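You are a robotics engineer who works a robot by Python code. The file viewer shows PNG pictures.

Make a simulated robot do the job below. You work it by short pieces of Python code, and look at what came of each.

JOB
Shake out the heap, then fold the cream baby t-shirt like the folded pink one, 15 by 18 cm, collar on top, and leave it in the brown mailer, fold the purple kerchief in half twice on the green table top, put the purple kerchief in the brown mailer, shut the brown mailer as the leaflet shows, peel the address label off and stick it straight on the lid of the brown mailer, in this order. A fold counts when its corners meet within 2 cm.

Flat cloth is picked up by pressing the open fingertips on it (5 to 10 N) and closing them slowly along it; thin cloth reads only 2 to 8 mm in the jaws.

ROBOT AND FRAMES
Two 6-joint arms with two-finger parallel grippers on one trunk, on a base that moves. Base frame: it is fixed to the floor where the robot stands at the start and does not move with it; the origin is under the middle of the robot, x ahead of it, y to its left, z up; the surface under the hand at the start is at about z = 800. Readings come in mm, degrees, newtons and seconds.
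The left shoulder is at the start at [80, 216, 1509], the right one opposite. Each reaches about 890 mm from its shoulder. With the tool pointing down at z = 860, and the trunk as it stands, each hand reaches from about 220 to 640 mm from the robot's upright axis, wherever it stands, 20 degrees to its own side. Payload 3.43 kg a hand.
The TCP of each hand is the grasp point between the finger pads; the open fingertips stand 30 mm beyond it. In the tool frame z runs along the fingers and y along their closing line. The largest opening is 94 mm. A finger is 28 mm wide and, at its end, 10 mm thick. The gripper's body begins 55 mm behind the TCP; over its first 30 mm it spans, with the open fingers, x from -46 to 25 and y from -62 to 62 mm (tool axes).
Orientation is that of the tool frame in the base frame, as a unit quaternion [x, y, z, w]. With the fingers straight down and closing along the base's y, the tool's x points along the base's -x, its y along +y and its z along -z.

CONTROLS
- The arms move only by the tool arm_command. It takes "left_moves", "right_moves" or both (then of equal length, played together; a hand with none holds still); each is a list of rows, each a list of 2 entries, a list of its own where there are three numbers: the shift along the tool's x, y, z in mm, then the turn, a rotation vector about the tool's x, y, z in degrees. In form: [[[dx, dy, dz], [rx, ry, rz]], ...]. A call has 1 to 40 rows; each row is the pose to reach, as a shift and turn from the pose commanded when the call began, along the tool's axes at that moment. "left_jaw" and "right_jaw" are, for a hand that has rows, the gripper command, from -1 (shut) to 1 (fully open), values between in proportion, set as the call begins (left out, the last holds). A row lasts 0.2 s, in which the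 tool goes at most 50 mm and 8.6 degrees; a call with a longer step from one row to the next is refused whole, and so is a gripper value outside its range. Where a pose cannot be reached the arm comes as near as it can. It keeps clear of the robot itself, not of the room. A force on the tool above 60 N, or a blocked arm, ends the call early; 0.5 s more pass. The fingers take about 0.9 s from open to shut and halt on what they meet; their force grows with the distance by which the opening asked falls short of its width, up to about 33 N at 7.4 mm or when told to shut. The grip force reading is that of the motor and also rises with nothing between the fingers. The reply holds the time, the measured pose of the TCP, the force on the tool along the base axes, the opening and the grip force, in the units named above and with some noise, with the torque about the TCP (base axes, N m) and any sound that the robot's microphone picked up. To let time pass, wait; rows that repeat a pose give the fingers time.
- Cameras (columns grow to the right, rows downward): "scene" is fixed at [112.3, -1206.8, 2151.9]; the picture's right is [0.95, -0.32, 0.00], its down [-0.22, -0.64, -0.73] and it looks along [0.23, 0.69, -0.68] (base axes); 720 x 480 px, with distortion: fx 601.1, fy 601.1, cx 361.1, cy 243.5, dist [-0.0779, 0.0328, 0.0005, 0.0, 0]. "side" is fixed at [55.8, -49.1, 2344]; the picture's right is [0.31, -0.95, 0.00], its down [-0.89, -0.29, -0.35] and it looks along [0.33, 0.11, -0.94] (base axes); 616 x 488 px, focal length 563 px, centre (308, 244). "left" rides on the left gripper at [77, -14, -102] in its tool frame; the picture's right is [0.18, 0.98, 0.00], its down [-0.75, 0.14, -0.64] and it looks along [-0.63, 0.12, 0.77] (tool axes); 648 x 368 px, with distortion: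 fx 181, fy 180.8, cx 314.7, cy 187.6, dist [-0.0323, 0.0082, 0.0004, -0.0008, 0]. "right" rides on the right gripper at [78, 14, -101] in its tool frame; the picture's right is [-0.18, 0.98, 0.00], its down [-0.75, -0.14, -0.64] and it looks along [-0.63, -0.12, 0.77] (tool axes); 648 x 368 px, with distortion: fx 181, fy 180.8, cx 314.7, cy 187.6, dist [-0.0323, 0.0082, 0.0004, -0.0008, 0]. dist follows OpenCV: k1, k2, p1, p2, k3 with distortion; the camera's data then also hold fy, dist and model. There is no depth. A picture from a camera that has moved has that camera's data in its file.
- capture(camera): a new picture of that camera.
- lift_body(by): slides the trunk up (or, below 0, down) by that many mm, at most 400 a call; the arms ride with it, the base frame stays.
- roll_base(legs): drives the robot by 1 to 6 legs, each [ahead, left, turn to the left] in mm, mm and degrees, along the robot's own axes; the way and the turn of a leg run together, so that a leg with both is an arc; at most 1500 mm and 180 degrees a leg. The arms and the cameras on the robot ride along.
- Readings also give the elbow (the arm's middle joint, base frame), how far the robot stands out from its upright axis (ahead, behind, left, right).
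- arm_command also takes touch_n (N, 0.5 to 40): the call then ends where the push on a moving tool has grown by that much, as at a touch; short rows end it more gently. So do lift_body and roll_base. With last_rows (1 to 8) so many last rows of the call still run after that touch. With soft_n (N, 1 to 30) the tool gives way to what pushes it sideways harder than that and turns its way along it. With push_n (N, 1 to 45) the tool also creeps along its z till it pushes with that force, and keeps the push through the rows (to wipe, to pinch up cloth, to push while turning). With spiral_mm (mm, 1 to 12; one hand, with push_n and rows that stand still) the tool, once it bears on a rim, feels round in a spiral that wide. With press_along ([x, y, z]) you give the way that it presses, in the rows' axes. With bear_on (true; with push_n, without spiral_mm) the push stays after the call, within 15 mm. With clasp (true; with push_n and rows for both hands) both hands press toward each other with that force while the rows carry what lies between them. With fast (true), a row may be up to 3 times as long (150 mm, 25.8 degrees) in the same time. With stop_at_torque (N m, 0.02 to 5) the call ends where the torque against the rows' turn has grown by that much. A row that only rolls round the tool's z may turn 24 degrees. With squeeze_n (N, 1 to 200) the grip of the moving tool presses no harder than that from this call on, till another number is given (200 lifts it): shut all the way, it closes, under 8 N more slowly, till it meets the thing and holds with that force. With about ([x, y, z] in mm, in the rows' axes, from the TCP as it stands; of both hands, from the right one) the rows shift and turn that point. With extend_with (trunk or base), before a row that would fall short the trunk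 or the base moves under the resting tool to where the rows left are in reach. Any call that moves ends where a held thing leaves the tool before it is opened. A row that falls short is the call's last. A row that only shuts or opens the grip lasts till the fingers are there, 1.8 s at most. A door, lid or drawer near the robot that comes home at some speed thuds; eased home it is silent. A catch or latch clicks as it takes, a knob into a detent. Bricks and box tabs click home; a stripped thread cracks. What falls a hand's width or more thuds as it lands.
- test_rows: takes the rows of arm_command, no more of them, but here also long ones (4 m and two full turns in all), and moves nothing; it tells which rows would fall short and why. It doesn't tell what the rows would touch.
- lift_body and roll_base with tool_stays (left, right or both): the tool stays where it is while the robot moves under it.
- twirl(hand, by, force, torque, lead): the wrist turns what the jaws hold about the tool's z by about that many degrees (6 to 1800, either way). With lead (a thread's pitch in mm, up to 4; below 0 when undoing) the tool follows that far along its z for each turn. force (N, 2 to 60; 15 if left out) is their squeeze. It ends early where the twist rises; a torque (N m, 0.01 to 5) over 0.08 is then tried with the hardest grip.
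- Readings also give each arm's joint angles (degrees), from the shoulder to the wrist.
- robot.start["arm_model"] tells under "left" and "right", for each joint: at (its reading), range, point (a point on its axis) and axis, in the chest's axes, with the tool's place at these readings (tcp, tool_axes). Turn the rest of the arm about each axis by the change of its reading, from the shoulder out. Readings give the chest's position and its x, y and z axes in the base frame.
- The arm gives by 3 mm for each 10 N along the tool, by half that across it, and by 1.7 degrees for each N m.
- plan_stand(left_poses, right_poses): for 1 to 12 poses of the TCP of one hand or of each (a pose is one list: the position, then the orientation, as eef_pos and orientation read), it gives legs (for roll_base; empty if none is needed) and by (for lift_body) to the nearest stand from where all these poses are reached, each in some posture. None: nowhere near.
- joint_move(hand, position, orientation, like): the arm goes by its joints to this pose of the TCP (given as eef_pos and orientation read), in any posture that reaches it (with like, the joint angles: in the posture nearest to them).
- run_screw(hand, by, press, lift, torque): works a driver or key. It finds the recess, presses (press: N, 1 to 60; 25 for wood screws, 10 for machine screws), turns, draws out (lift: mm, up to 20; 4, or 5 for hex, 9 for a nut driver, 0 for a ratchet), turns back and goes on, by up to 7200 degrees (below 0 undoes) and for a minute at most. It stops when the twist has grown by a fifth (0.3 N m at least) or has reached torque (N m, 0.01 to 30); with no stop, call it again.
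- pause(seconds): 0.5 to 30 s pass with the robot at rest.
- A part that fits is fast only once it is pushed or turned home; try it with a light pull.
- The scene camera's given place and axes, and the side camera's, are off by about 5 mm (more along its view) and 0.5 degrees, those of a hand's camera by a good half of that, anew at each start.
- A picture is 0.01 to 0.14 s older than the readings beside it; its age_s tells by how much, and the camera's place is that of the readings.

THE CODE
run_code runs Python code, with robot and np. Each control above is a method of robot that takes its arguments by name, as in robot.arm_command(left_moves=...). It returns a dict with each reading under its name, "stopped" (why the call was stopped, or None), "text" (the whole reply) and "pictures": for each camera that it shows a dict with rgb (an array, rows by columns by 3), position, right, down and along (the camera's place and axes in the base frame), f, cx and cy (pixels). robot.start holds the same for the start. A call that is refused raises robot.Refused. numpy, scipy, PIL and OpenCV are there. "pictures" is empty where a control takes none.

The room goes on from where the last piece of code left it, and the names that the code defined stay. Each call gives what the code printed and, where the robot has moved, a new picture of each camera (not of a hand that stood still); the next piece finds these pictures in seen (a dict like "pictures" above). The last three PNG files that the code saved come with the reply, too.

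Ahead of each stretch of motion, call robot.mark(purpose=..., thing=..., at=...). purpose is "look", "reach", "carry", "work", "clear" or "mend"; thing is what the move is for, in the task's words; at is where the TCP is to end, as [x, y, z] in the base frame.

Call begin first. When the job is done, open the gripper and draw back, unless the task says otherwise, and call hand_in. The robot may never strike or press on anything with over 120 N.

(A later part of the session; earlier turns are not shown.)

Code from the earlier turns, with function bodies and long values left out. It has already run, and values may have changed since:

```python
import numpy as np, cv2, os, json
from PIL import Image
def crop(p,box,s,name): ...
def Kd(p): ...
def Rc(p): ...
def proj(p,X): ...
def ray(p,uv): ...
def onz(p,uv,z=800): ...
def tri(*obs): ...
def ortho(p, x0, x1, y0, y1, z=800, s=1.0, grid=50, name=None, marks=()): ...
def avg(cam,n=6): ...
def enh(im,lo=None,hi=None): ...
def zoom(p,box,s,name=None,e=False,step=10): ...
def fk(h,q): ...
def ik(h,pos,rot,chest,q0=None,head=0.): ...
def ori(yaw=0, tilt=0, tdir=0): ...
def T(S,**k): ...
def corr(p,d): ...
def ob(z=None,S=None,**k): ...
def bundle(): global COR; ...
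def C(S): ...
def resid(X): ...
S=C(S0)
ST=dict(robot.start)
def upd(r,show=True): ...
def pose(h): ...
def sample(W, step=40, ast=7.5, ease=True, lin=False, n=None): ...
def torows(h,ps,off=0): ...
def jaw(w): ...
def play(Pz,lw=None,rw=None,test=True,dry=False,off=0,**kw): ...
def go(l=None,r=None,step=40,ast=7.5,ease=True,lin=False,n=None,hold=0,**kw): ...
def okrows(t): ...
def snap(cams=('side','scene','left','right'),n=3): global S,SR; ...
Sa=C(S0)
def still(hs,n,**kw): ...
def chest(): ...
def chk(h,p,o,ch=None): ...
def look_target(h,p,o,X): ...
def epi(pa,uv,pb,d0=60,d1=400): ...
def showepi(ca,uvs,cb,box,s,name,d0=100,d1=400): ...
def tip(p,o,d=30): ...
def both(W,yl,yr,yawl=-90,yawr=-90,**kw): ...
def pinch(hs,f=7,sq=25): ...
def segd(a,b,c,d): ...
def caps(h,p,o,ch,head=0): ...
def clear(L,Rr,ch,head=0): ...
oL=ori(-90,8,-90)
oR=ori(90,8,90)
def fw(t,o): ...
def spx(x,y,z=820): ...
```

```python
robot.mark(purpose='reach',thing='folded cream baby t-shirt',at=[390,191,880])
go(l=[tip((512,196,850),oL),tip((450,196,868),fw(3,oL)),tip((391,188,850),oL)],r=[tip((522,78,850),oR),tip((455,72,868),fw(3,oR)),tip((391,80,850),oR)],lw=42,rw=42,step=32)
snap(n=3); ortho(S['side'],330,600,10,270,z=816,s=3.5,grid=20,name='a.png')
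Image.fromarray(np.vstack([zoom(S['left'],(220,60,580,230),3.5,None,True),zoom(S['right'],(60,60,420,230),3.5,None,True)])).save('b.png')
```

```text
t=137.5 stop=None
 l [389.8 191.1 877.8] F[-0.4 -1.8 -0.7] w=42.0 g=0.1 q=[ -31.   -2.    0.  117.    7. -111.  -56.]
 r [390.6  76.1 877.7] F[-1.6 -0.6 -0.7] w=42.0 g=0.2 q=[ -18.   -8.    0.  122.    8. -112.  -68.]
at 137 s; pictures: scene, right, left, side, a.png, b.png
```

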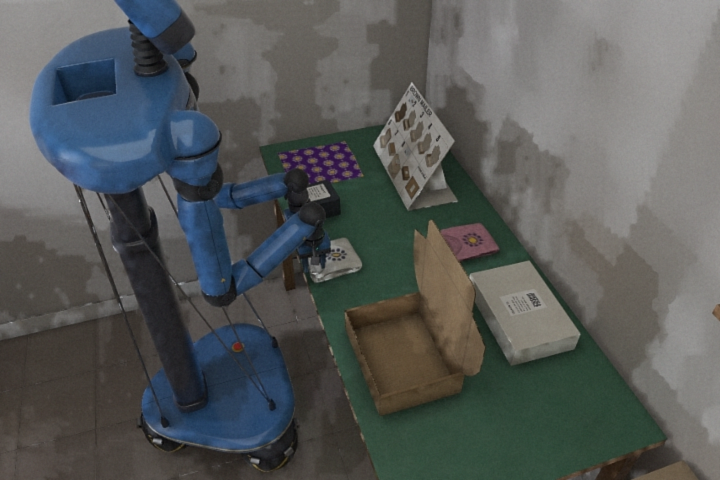

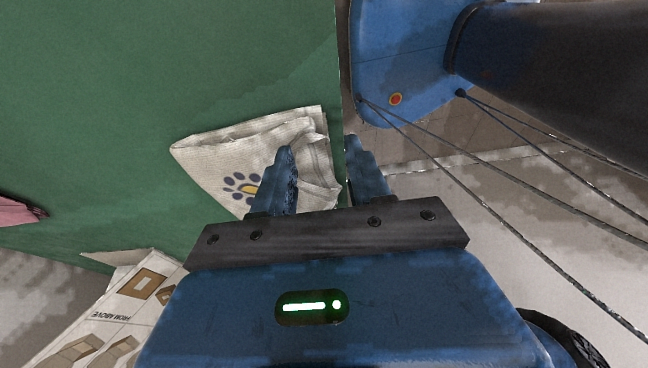

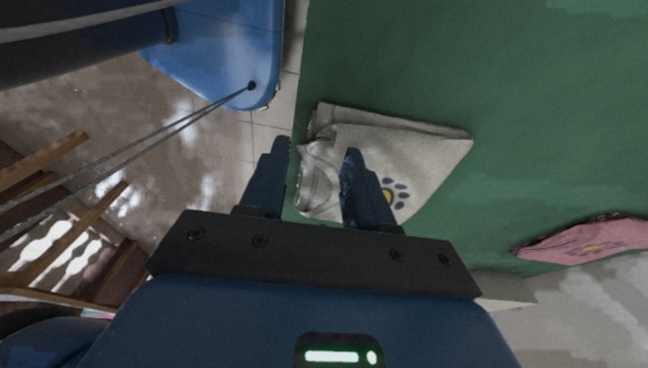

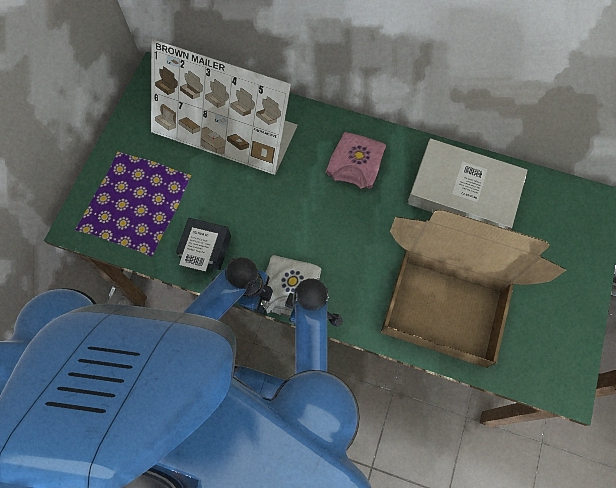

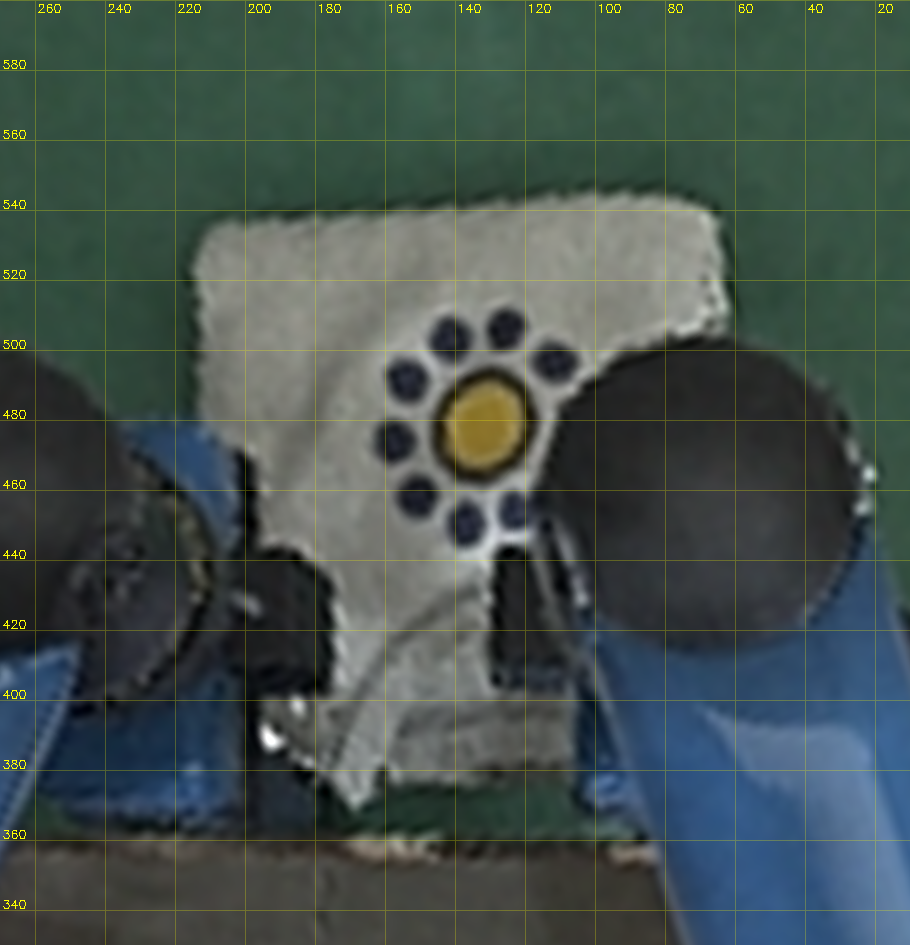

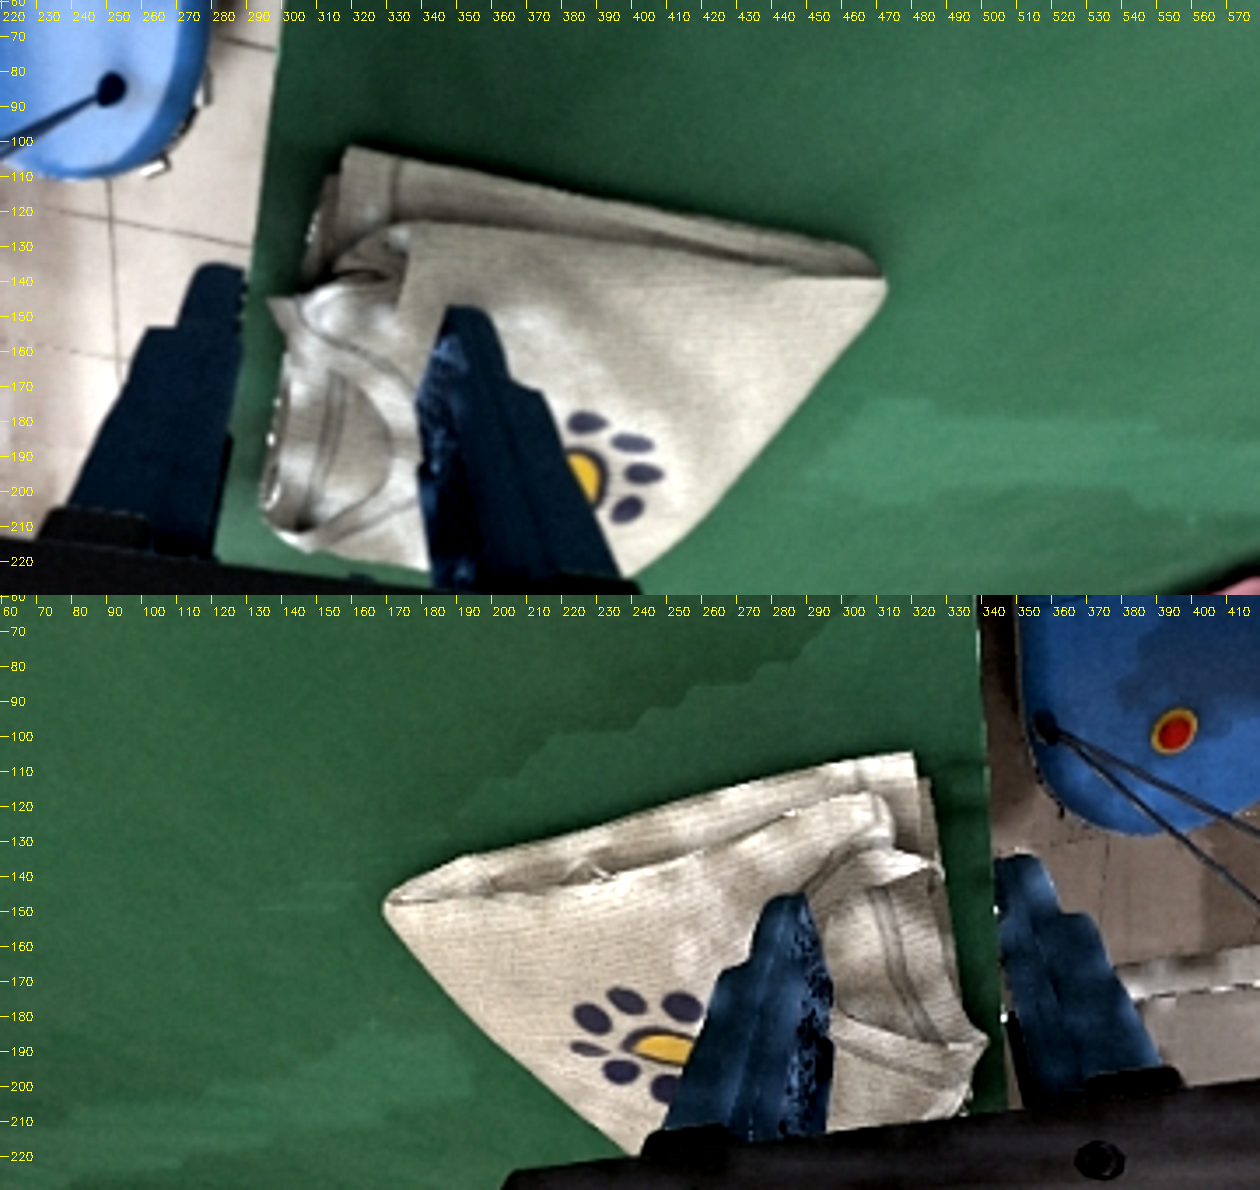

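```python
go(l=[tip((393,186,812),fw(5,oL))],r=[tip((392,80,812),fw(5,oR))],step=25)
robot.mark(purpose='work',thing='folded cream baby t-shirt',at=[390,190,836])
pinch(['left','right'],f=9)
robot.mark(purpose='carry',thing='folded cream baby t-shirt',at=[420,190,890])
go(l=[tip((405,186,845),fw(14,oL)),tip((430,186,875),fw(24,oL))],r=[tip((404,80,845),fw(14,oR)),tip((429,80,875),fw(24,oR))],step=25)
snap(n=2)
Image.fromarray(np.vstack([zoom(S['left'],(220,60,580,230),3.5,None,True),zoom(S['right'],(60,60,420,230),3.5,None,True)])).save('b.png')
zoom(S['scene'],(295,215,385,295),10,'c.png',True)
```

```text
t=138.3 stop=None
 l [390.7 190.4 841.8] F[-1.9  0.1 -0.6] w=42.0 g=0.0 q=[ -33.   -6.    0.  114.    4. -100.  -57.]
 r [389.4  76.3 841.7] F[-1.8  1.   0.2] w=42.0 g=0.1 q=[ -19.  -12.    0.  120.    6. -100.  -70.]
t=139.7 stop=None
 l [391.1 189.6 836.9] F[-1.6 -0.9  3.5] w=41.6 g=0.0 q=[-33.  -6.   0. 113.   4. -99. -57.]
 r [389.7  76.9 835.9] F[-0.8 -1.   6.1] w=42.0 g=0.0 q=[-19. -12.   0. 119.   6. -99. -70.]
t=141.6 stop=None
 l [391.3 188.7 837. ] F[-0.2 -0.5  9.3] w=7.0 g=26.5 q=[-33.  -6.   0. 113.   4. -98. -56.]
 r [390.5  77.  837.3] F[-1.6 -0.4  9.3] w=5.2 g=28.9 q=[-19. -12.   0. 119.   6. -99. -70.]
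t=142.8 stop=None
 l [419.2 190.5 897.6] F[-1.1  0.   0.8] w=6.6 g=24.5 q=[-37.  -9.   0. 124.  -7. -92. -57.]
 r [417.3  75.9 897.9] F[-2.   0.7  0.1] w=4.9 g=26.9 q=[-22. -15.   0. 130.  -1. -90. -70.]
at 143 s; pictures: scene, right, left, side, b.png, c.png
```

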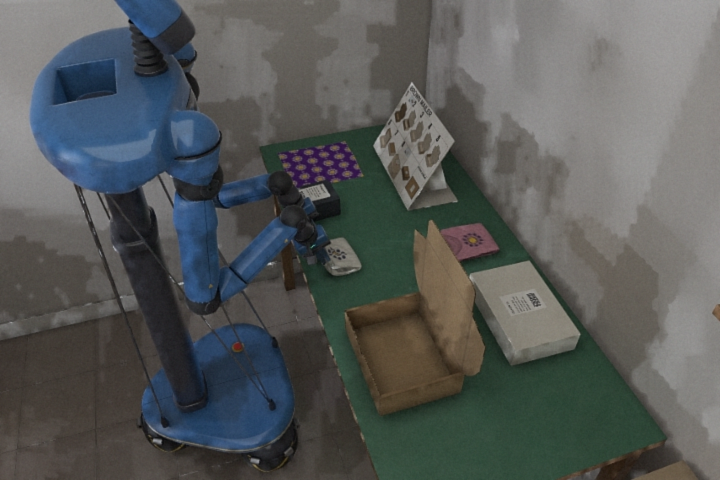

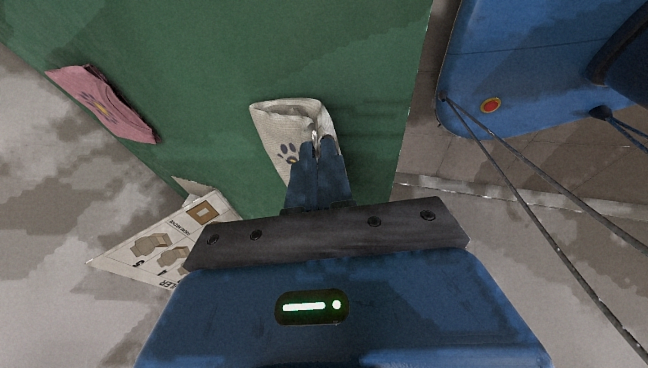

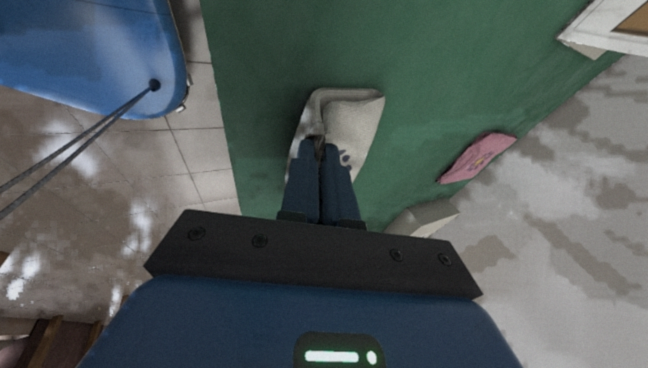

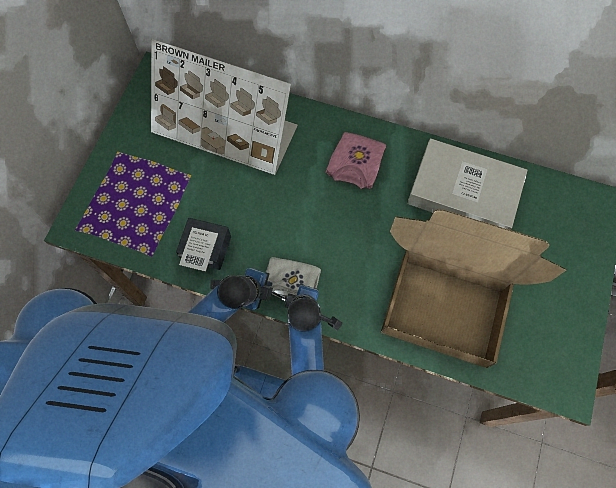

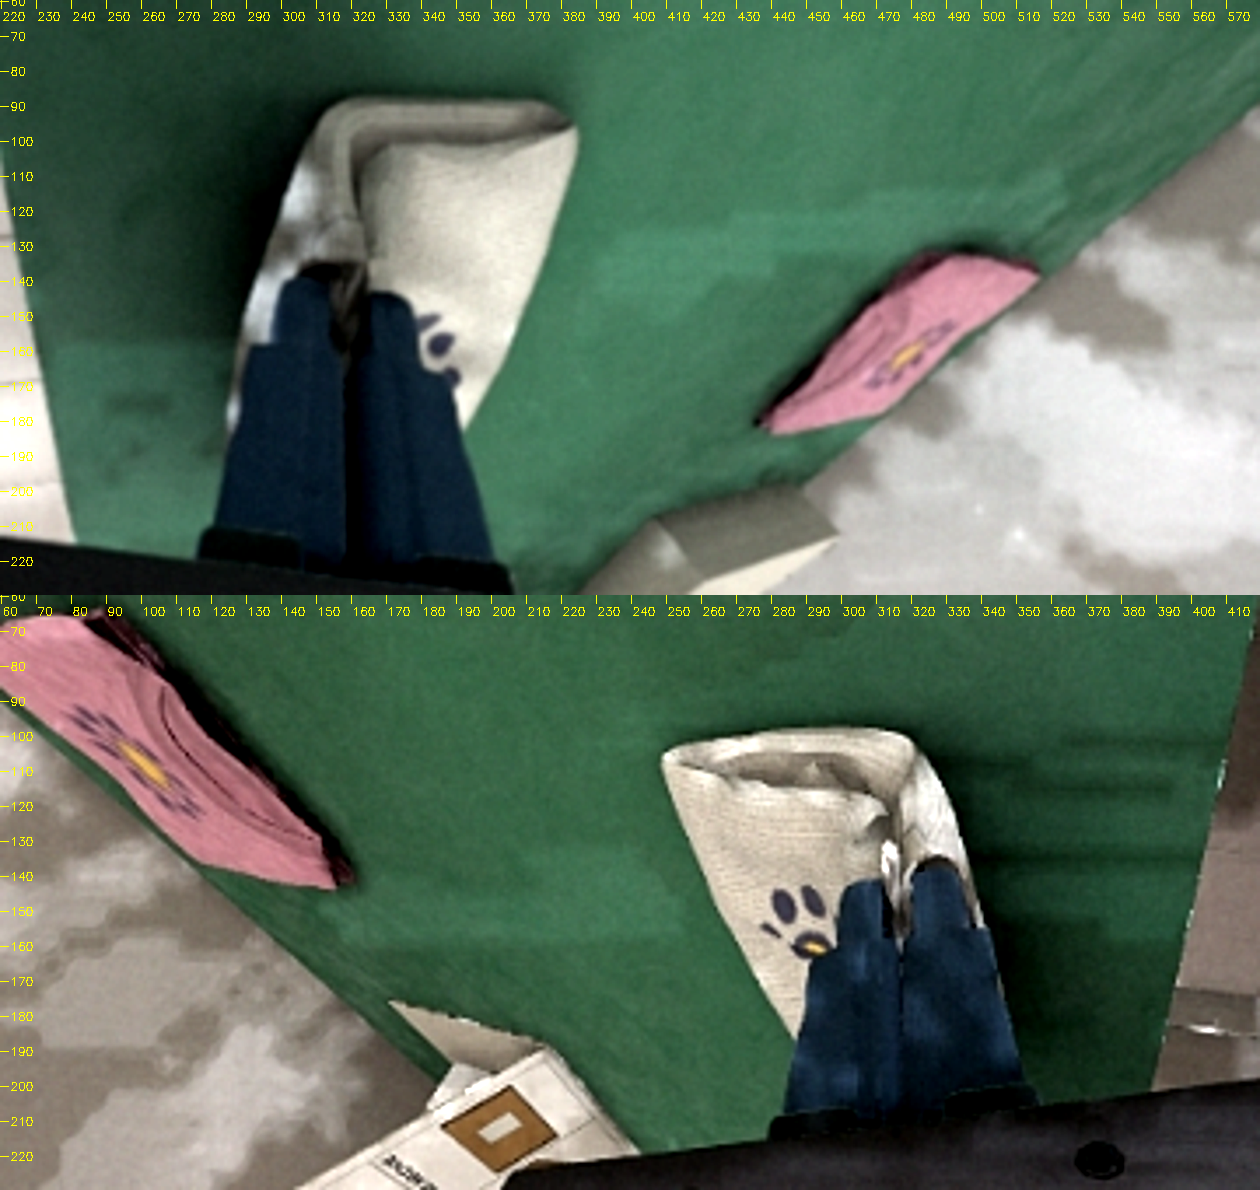

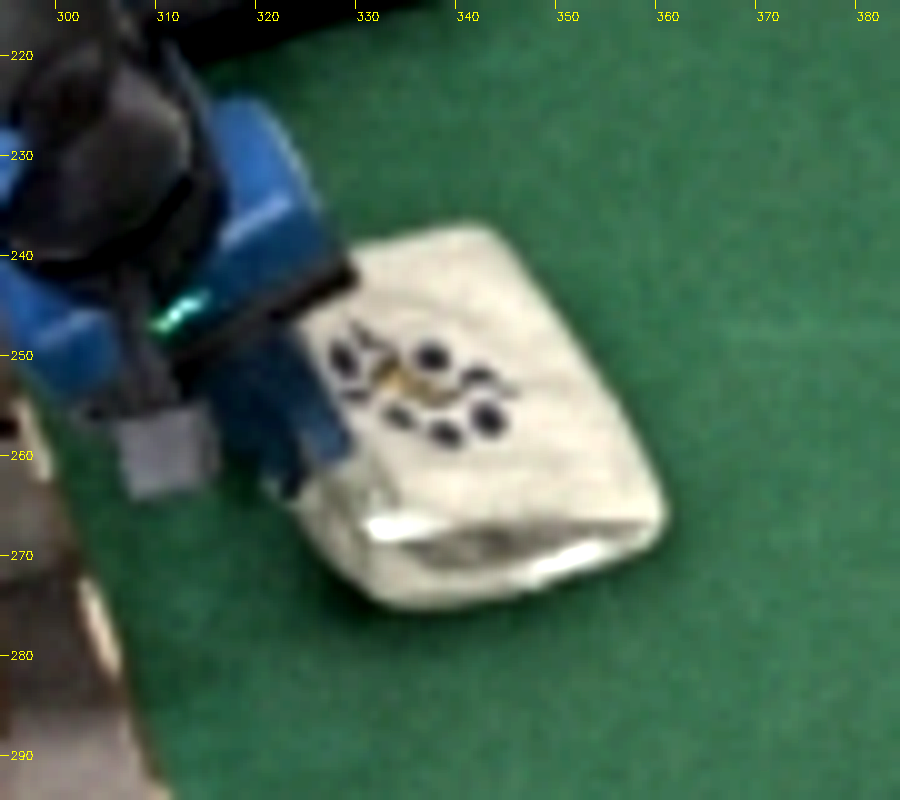

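```python
robot.mark(purpose='carry',thing='folded cream baby t-shirt',at=[535,-235,1080])
go(l=[tip((490,186,950),fw(34,oL)),tip((550,186,1060),fw(42,oL))],r=[tip((489,80,950),fw(34,oR)),tip((549,80,1060),fw(42,oR))],step=35)
upd(robot.roll_base(legs=[[0,-425,0]])); print(ST['robot x, y, heading'],chest())
snap(n=2); ortho(S['side'],340,840,-560,-20,z=882,s=2,name='a.png')
Image.fromarray(np.vstack([S['left']['rgb'],S['right']['rgb']])).resize((1166,1325)).save('b.png')
```

```text
t=145.0 stop=None
 l [ 530.   190.5 1081.9] F[-0.4 -0.7  0.4] w=6.6 g=24.2 q=[ -31.   12.    0.  132.  -14. -103.  -70.]
 r [ 528.1   75.1 1082. ] F[-1.7  0.4 -0.8] w=4.9 g=26.2 q=[ -18.    8.    0.  138.   -4. -103.  -78.]
t=148.1 stop=None
 l [ 530.5 -235.9 1081.5] F[-1.1 -0.5  1.4] w=6.6 g=24.9 q=[ -31.   12.    0.  132.  -14. -102.  -70.]
 r [ 528.4 -350.5 1082.1] F[-1.   0.8 -0.7] w=4.9 g=26.0 q=[ -18.    8.    0.  138.   -4. -103.  -78.]
[32.2, -252.7, 0.1] [  32.4 -255.  1344.1]
at 149 s; pictures: scene, right, left, side, a.png, b.png
```

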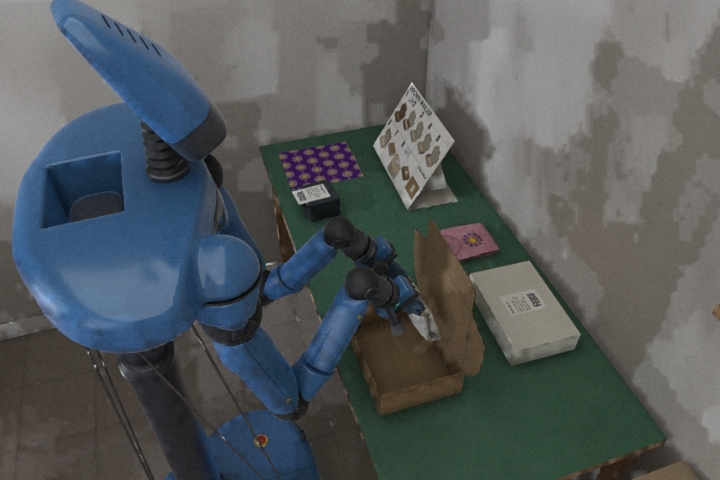

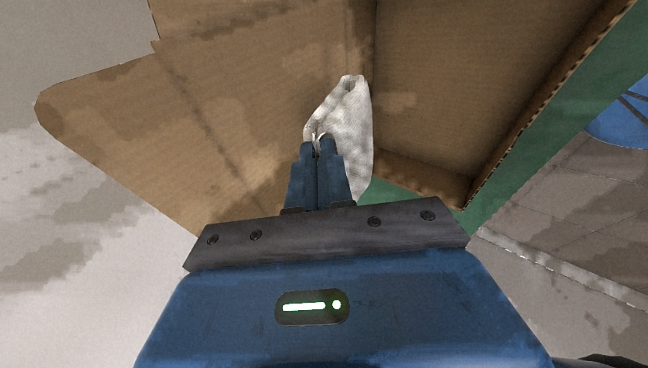

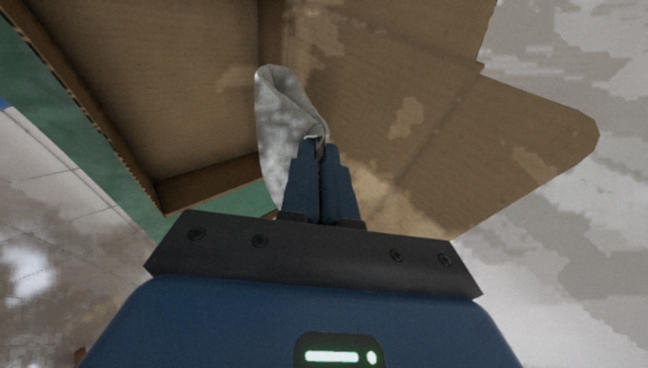

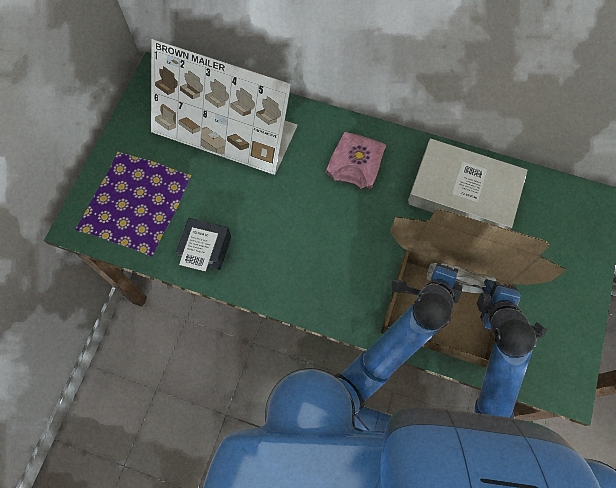

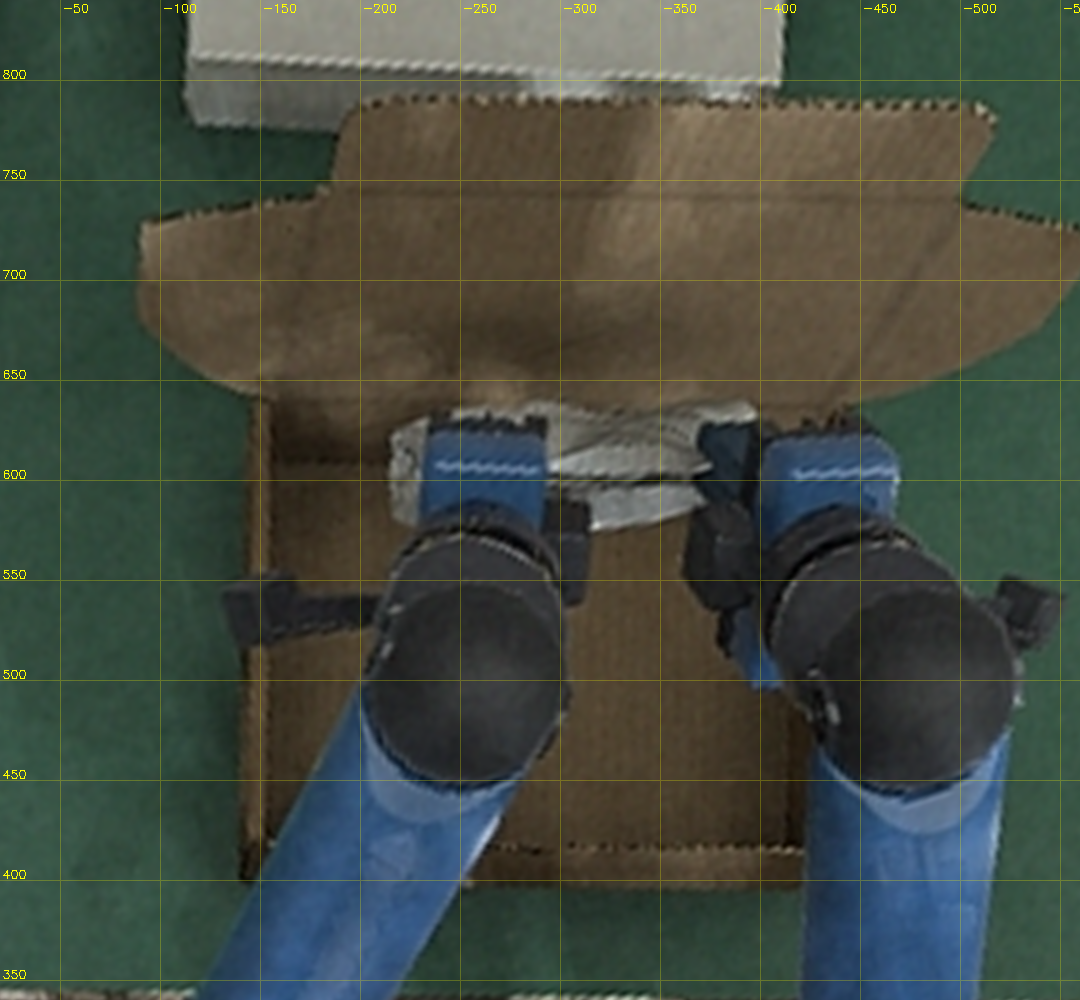

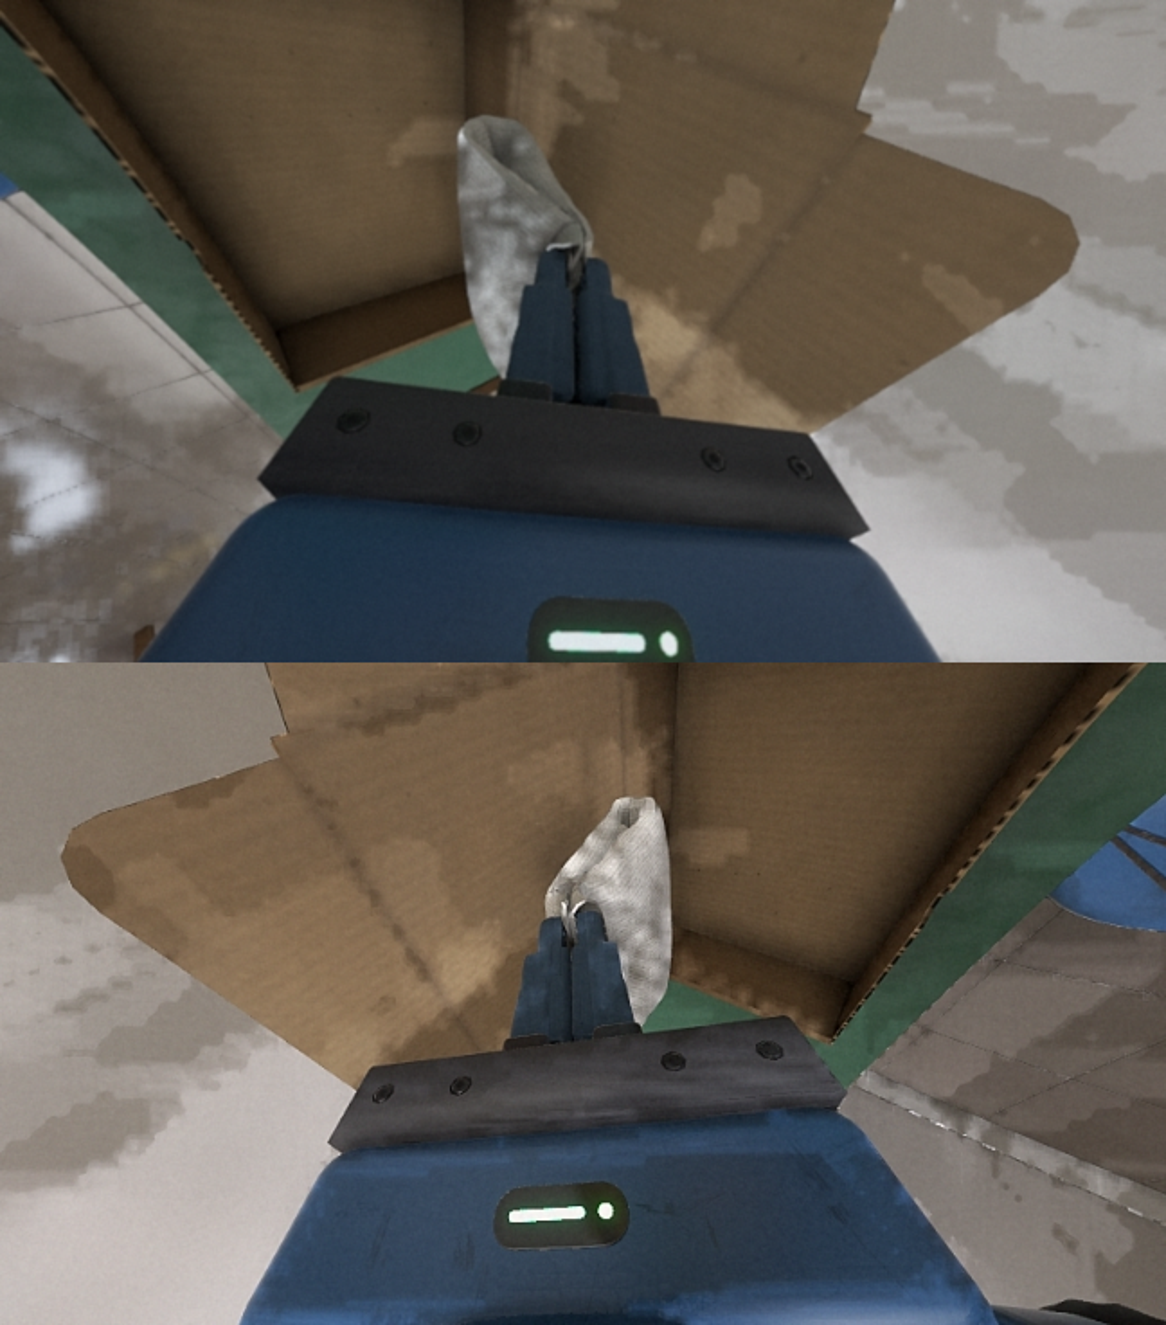

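```python
S2=dict(S); S2R=dict(SR)
def onp(p,uv,ax,val):
    v=ray(p,np.array(uv,float)); return (p['position']+v*(val-p['position'][ax])/v[ax]).round(1)
print(onp(S['left'],(270,65),1,-213),onp(S['right'],(354,75),1,-365),T(S,right=(354,75),scene=(436,341)))
print('left flap',[onp(S['left'],uv,0,641).tolist() for uv in [(484,67),(477,61),(480,76),(585,112),(596,120),(600,133),(595,147),(452,240)]])
print('right flap',[onp(S['right'],uv,0,638).tolist() for uv in [(151,42),(160,39),(154,53),(48,87),(39,94),(34,108),(38,120),(198,236)]])
print('corners',T(S,left=(166,217)),) if 0 else None
print(onz(S['left'],(165,217),882).round(),onz(S['right'],(463,211),882).round(),onz(S['left'],(258,151),803).round(),onz(S['right'],(375,149),803).round())
```

```text
[ 587.2 -213.   935.8] [ 589.4 -365.   938.3] (array([ 593.9, -362.5,  931.4]), [0.0, 0.0])
left flap [[641.0, -161.4, 1107.9], [641.0, -159.8, 1102.1], [641.0, -166.3, 1109.3], [641.0, -165.4, 1163.4], [641.0, -167.0, 1169.4], [641.0, -171.3, 1175.5], [641.0, -177.4, 1179.9], [641.0, -287.5, 1182.6]]
right flap [[638.0, -437.6, 1101.6], [638.0, -437.8, 1095.6], [638.0, -432.2, 1104.1], [638.0, -431.5, 1160.4], [638.0, -429.9, 1165.6], [638.0, -425.3, 1172.3], [638.0, -420.3, 1176.0], [638.0, -282.8, 1176.7]]
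[ 421. -445.  882.] [ 417. -153.  882.] [ 636. -439.  803.] [ 622. -155.  803.]
at 149 s; pictures: none, as the robot has not moved
```

```python
robot.mark(purpose='carry',thing='folded cream baby t-shirt',at=[470,-236,843])
A=[(566,985,41),(566,935,38),(540,890,30),(502,846,18),(472,814,4)]
go(l=[tip((x,-240,z),fw(t,oL)) for x,z,t in A],r=[tip((x-1,-346,z),fw(t,oR)) for x,z,t in A],step=30)
robot.mark(purpose='clear',thing='folded cream baby t-shirt',at=[476,-236,890])
still(['left','right'],1,lw=30,rw=30)
go(l=[tip((474,-240,840),fw(4,oL)),tip((480,-240,868),fw(4,oL))],r=[tip((473,-346,840),fw(4,oR)),tip((479,-346,868),fw(4,oR))],step=28)
snap(n=3); ortho(S['side'],390,680,-470,-120,z=820,s=3,grid=20,name='a.png')
Image.fromarray(np.vstack([zoom(S['left'],(160,40,520,230),3.5,None,True),zoom(S['right'],(120,40,480,230),3.5,None,True)])).save('b.png')
zoom(S['scene'],(340,280,480,420),7,'c.png',True)
```

```text
t=151.3 stop=None
 l [ 470.3 -233.5  845.4] F[ 0.5 -1.   5.9] w=6.6 g=24.0 q=[ -26.    5.    0.  103.    6. -100.  -63.]
 r [ 469.4 -347.6  846.3] F[0.8 0.5 4.5] w=4.9 g=25.8 q=[ -15.    1.    0.  108.    6. -102.  -73.]
t=157.3 stop=None
 l [ 469.6 -233.4  844.3] F[-2.  -1.1  0.7] w=30.4 g=0.0 q=[ -26.    5.    0.  103.    6. -100.  -63.]
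 r [ 469.5 -347.5  847.1] F[-0.7 -0.7  0.5] w=29.7 g=0.0 q=[ -15.    1.    0.  108.    6. -102.  -73.]
t=158.3 stop=None
 l [ 479.  -236.4  897.1] F[-0.6 -1.  -1.5] w=30.4 g=0.1 q=[ -26.    9.    0.  108.    6. -109.  -62.]
 r [ 476.8 -351.3  894.6] F[-1.8 -0.6  0.3] w=29.7 g=0.0 q=[ -14.    4.    0.  113.    8. -112.  -74.]
at 158 s; pictures: scene, right, left, side, a.png, b.png, c.png
```

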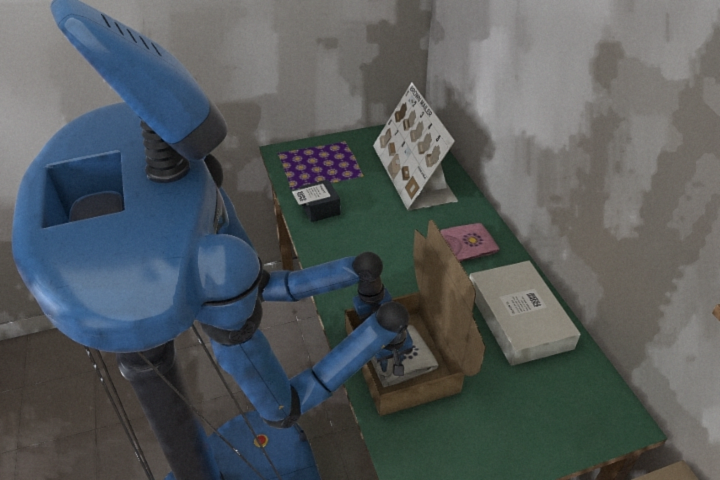

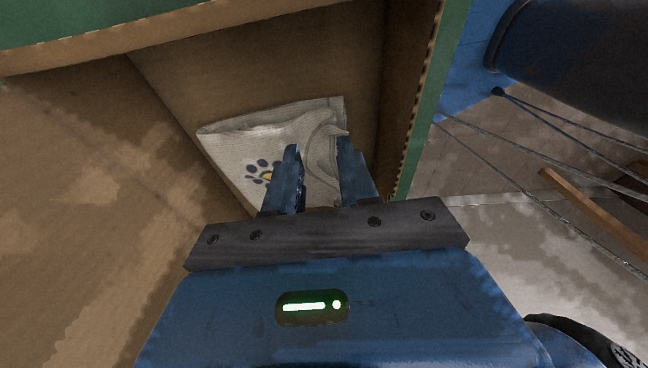

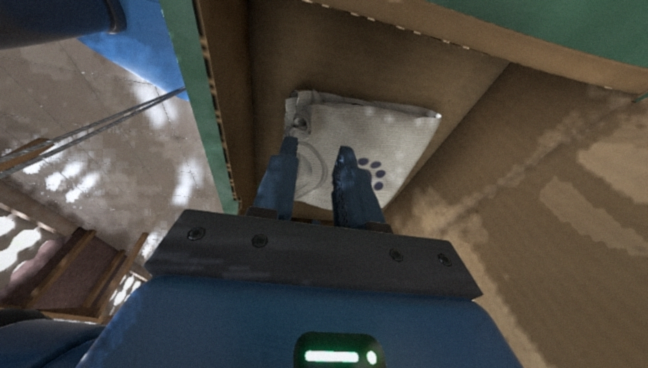

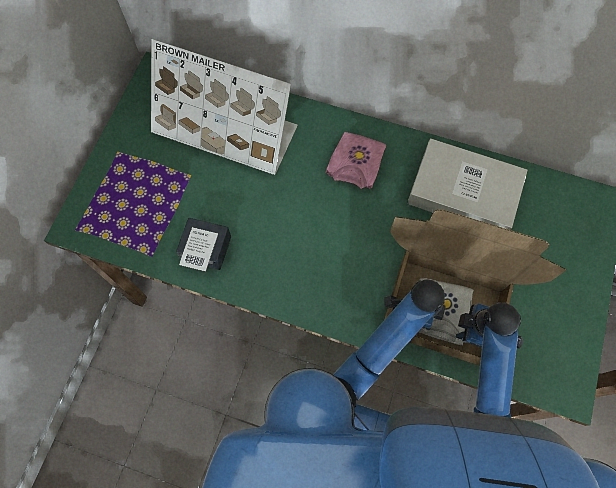

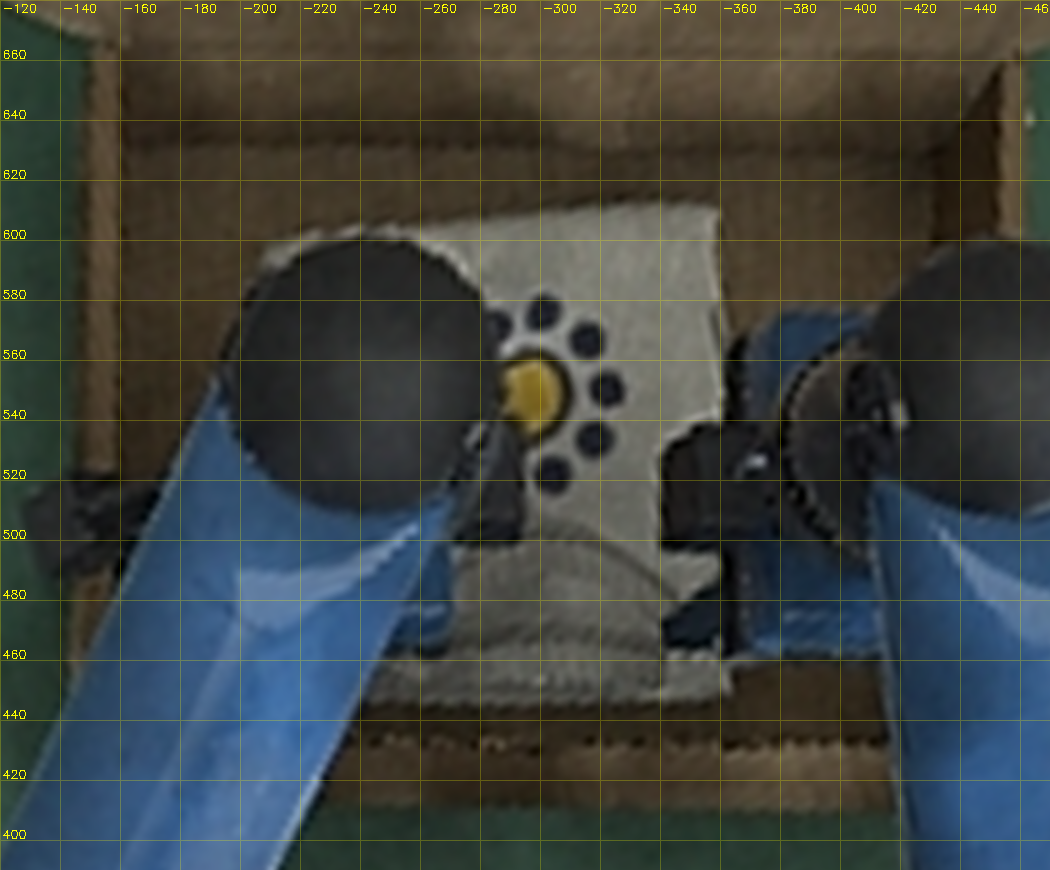

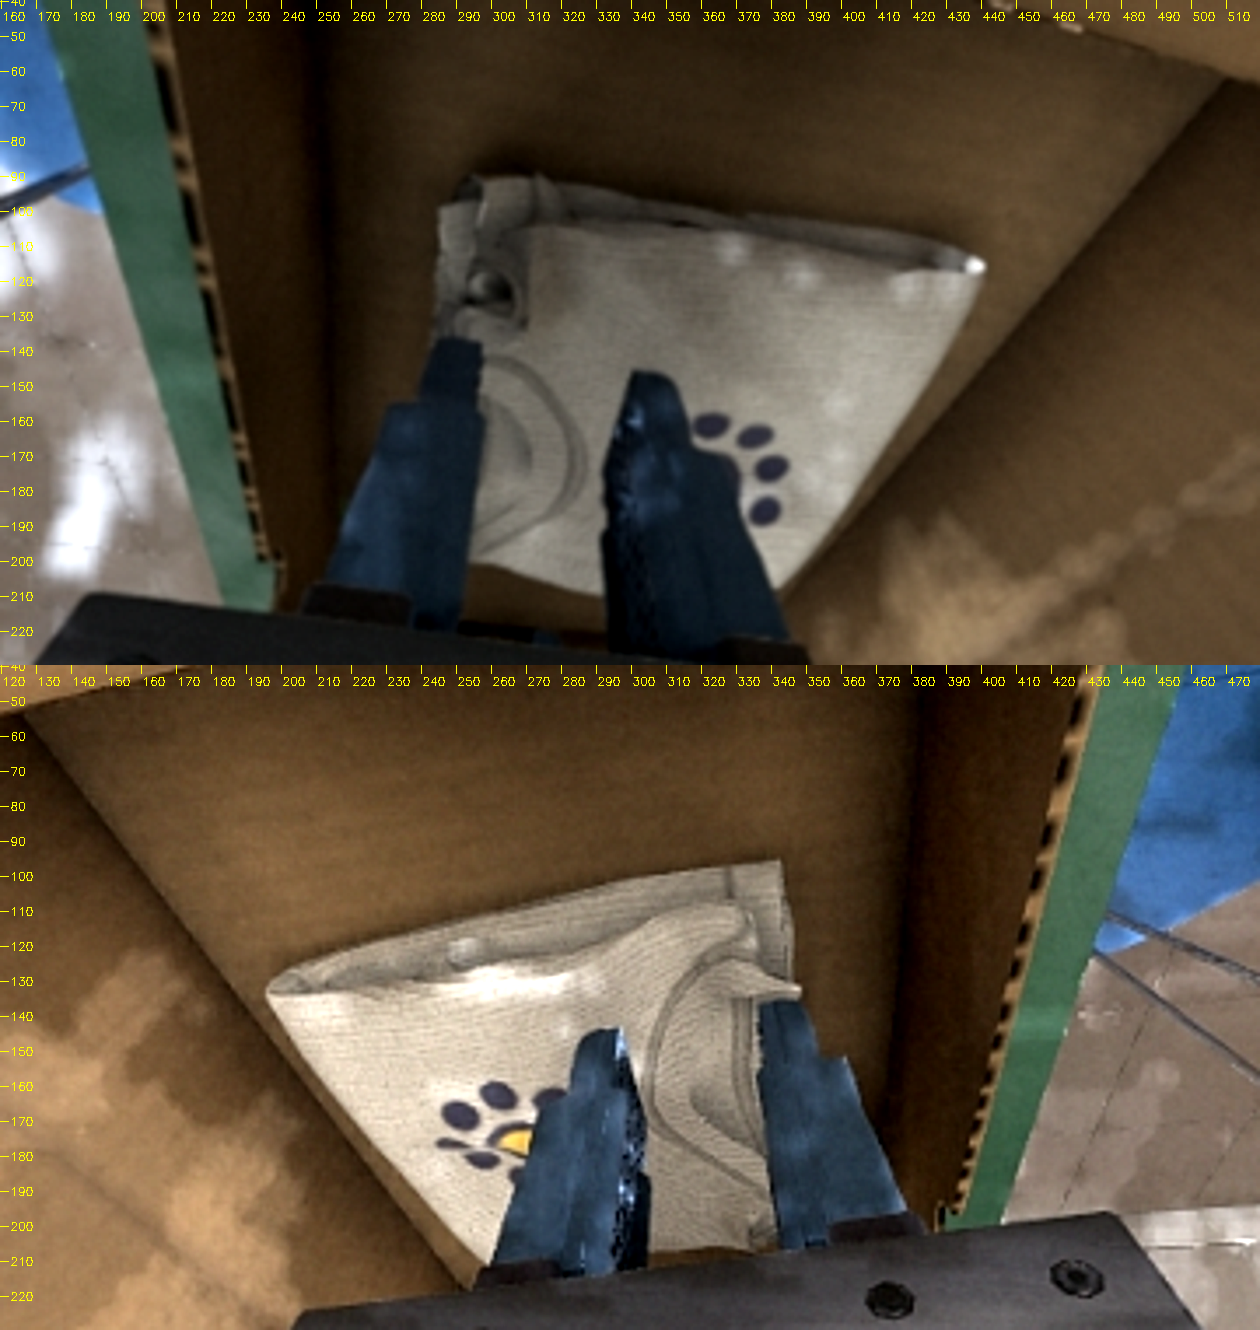

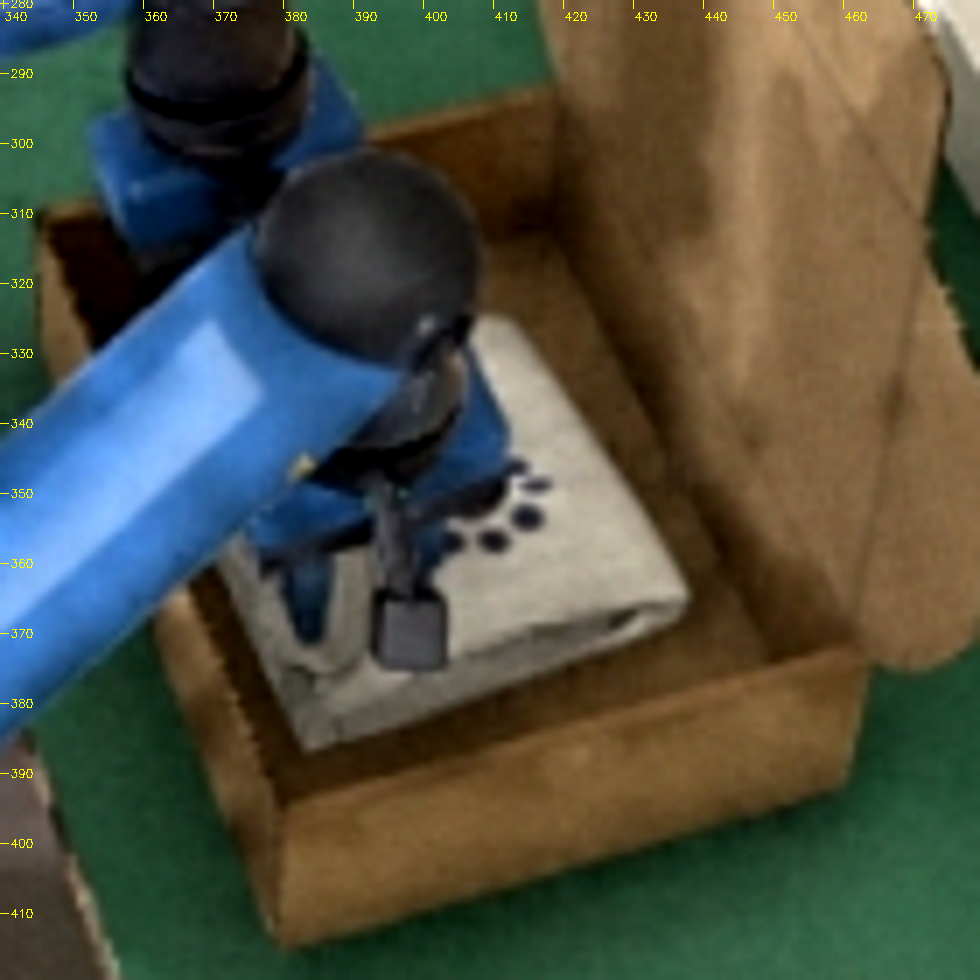

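```python
print(onp(S['right'],(348,132),2,830),onp(S['left'],(298,122),2,830),onp(S['left'],(286,136),2,825))
oL2=ori(-90,11,-90); oR2=ori(90,11,90)
robot.mark(purpose='work',thing='folded cream baby t-shirt (pat the collar flat)',at=[452,-238,843])
go(l=[tip((474,-243,856),fw(3,oL2)),tip((464,-244,834),fw(1,oL2)),tip((454,-244,814),fw(-1,oL2))],
   r=[tip((472,-342,856),fw(3,oR2)),tip((462,-341,834),fw(1,oR2)),tip((452,-341,813),fw(-1,oR2))],lw=0,rw=0,step=18,hold=2)
robot.mark(purpose='clear',thing='brown mailer',at=[470,-150,960])
go(l=[tip((457,-240,860),fw(4,oL2)),tip((465,-215,915),fw(14,oL2)),tip((480,-140,935),ori(-90,16,0))],
   r=[tip((455,-345,860),fw(4,oR2)),tip((463,-365,915),fw(14,oR2)),tip((480,-400,935),ori(90,16,0))],step=35,lw=32,rw=32)
snap(n=3); ortho(S['side'],390,680,-470,-120,z=818,s=3,grid=20,name='a.png')
zoom(S['scene'],(340,280,480,420),7,'c.png',True)
ortho(S['side'],400,760,500,840,z=802,s=2.8,grid=20,name='b.png')
```

```text
[ 449.6 -345.2  830. ] [ 467.9 -233.8  830. ] [ 458.3 -253.   825. ]
t=159.8 stop=None
 l [ 454.1 -238.6  844.3] F[ 0.9 -3.1  3.4] w=0.0 g=25.5 q=[ -26.    5.    0.  102.   10. -103.  -62.]
 r [ 453.1 -346.3  842.7] F[-2.1  1.5  0.7] w=0.0 g=25.8 q=[ -13.    0.    0.  107.   11. -106.  -73.]
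t=161.9 stop=None
 l [ 471.1 -138.7  963. ] F[ 0.4  0.6 -0.2] w=31.8 g=0.1 q=[ -19.    2.    0.  128.   -5. -115.  -74.]
 r [ 470.4 -400.1  963.4] F[-1.4  0.1  0.1] w=31.8 g=0.1 q=[ -12.    1.    0.  130.   -4. -114.  -79.]
at 162 s; pictures: scene, right, left, side, a.png, c.png, b.png
```

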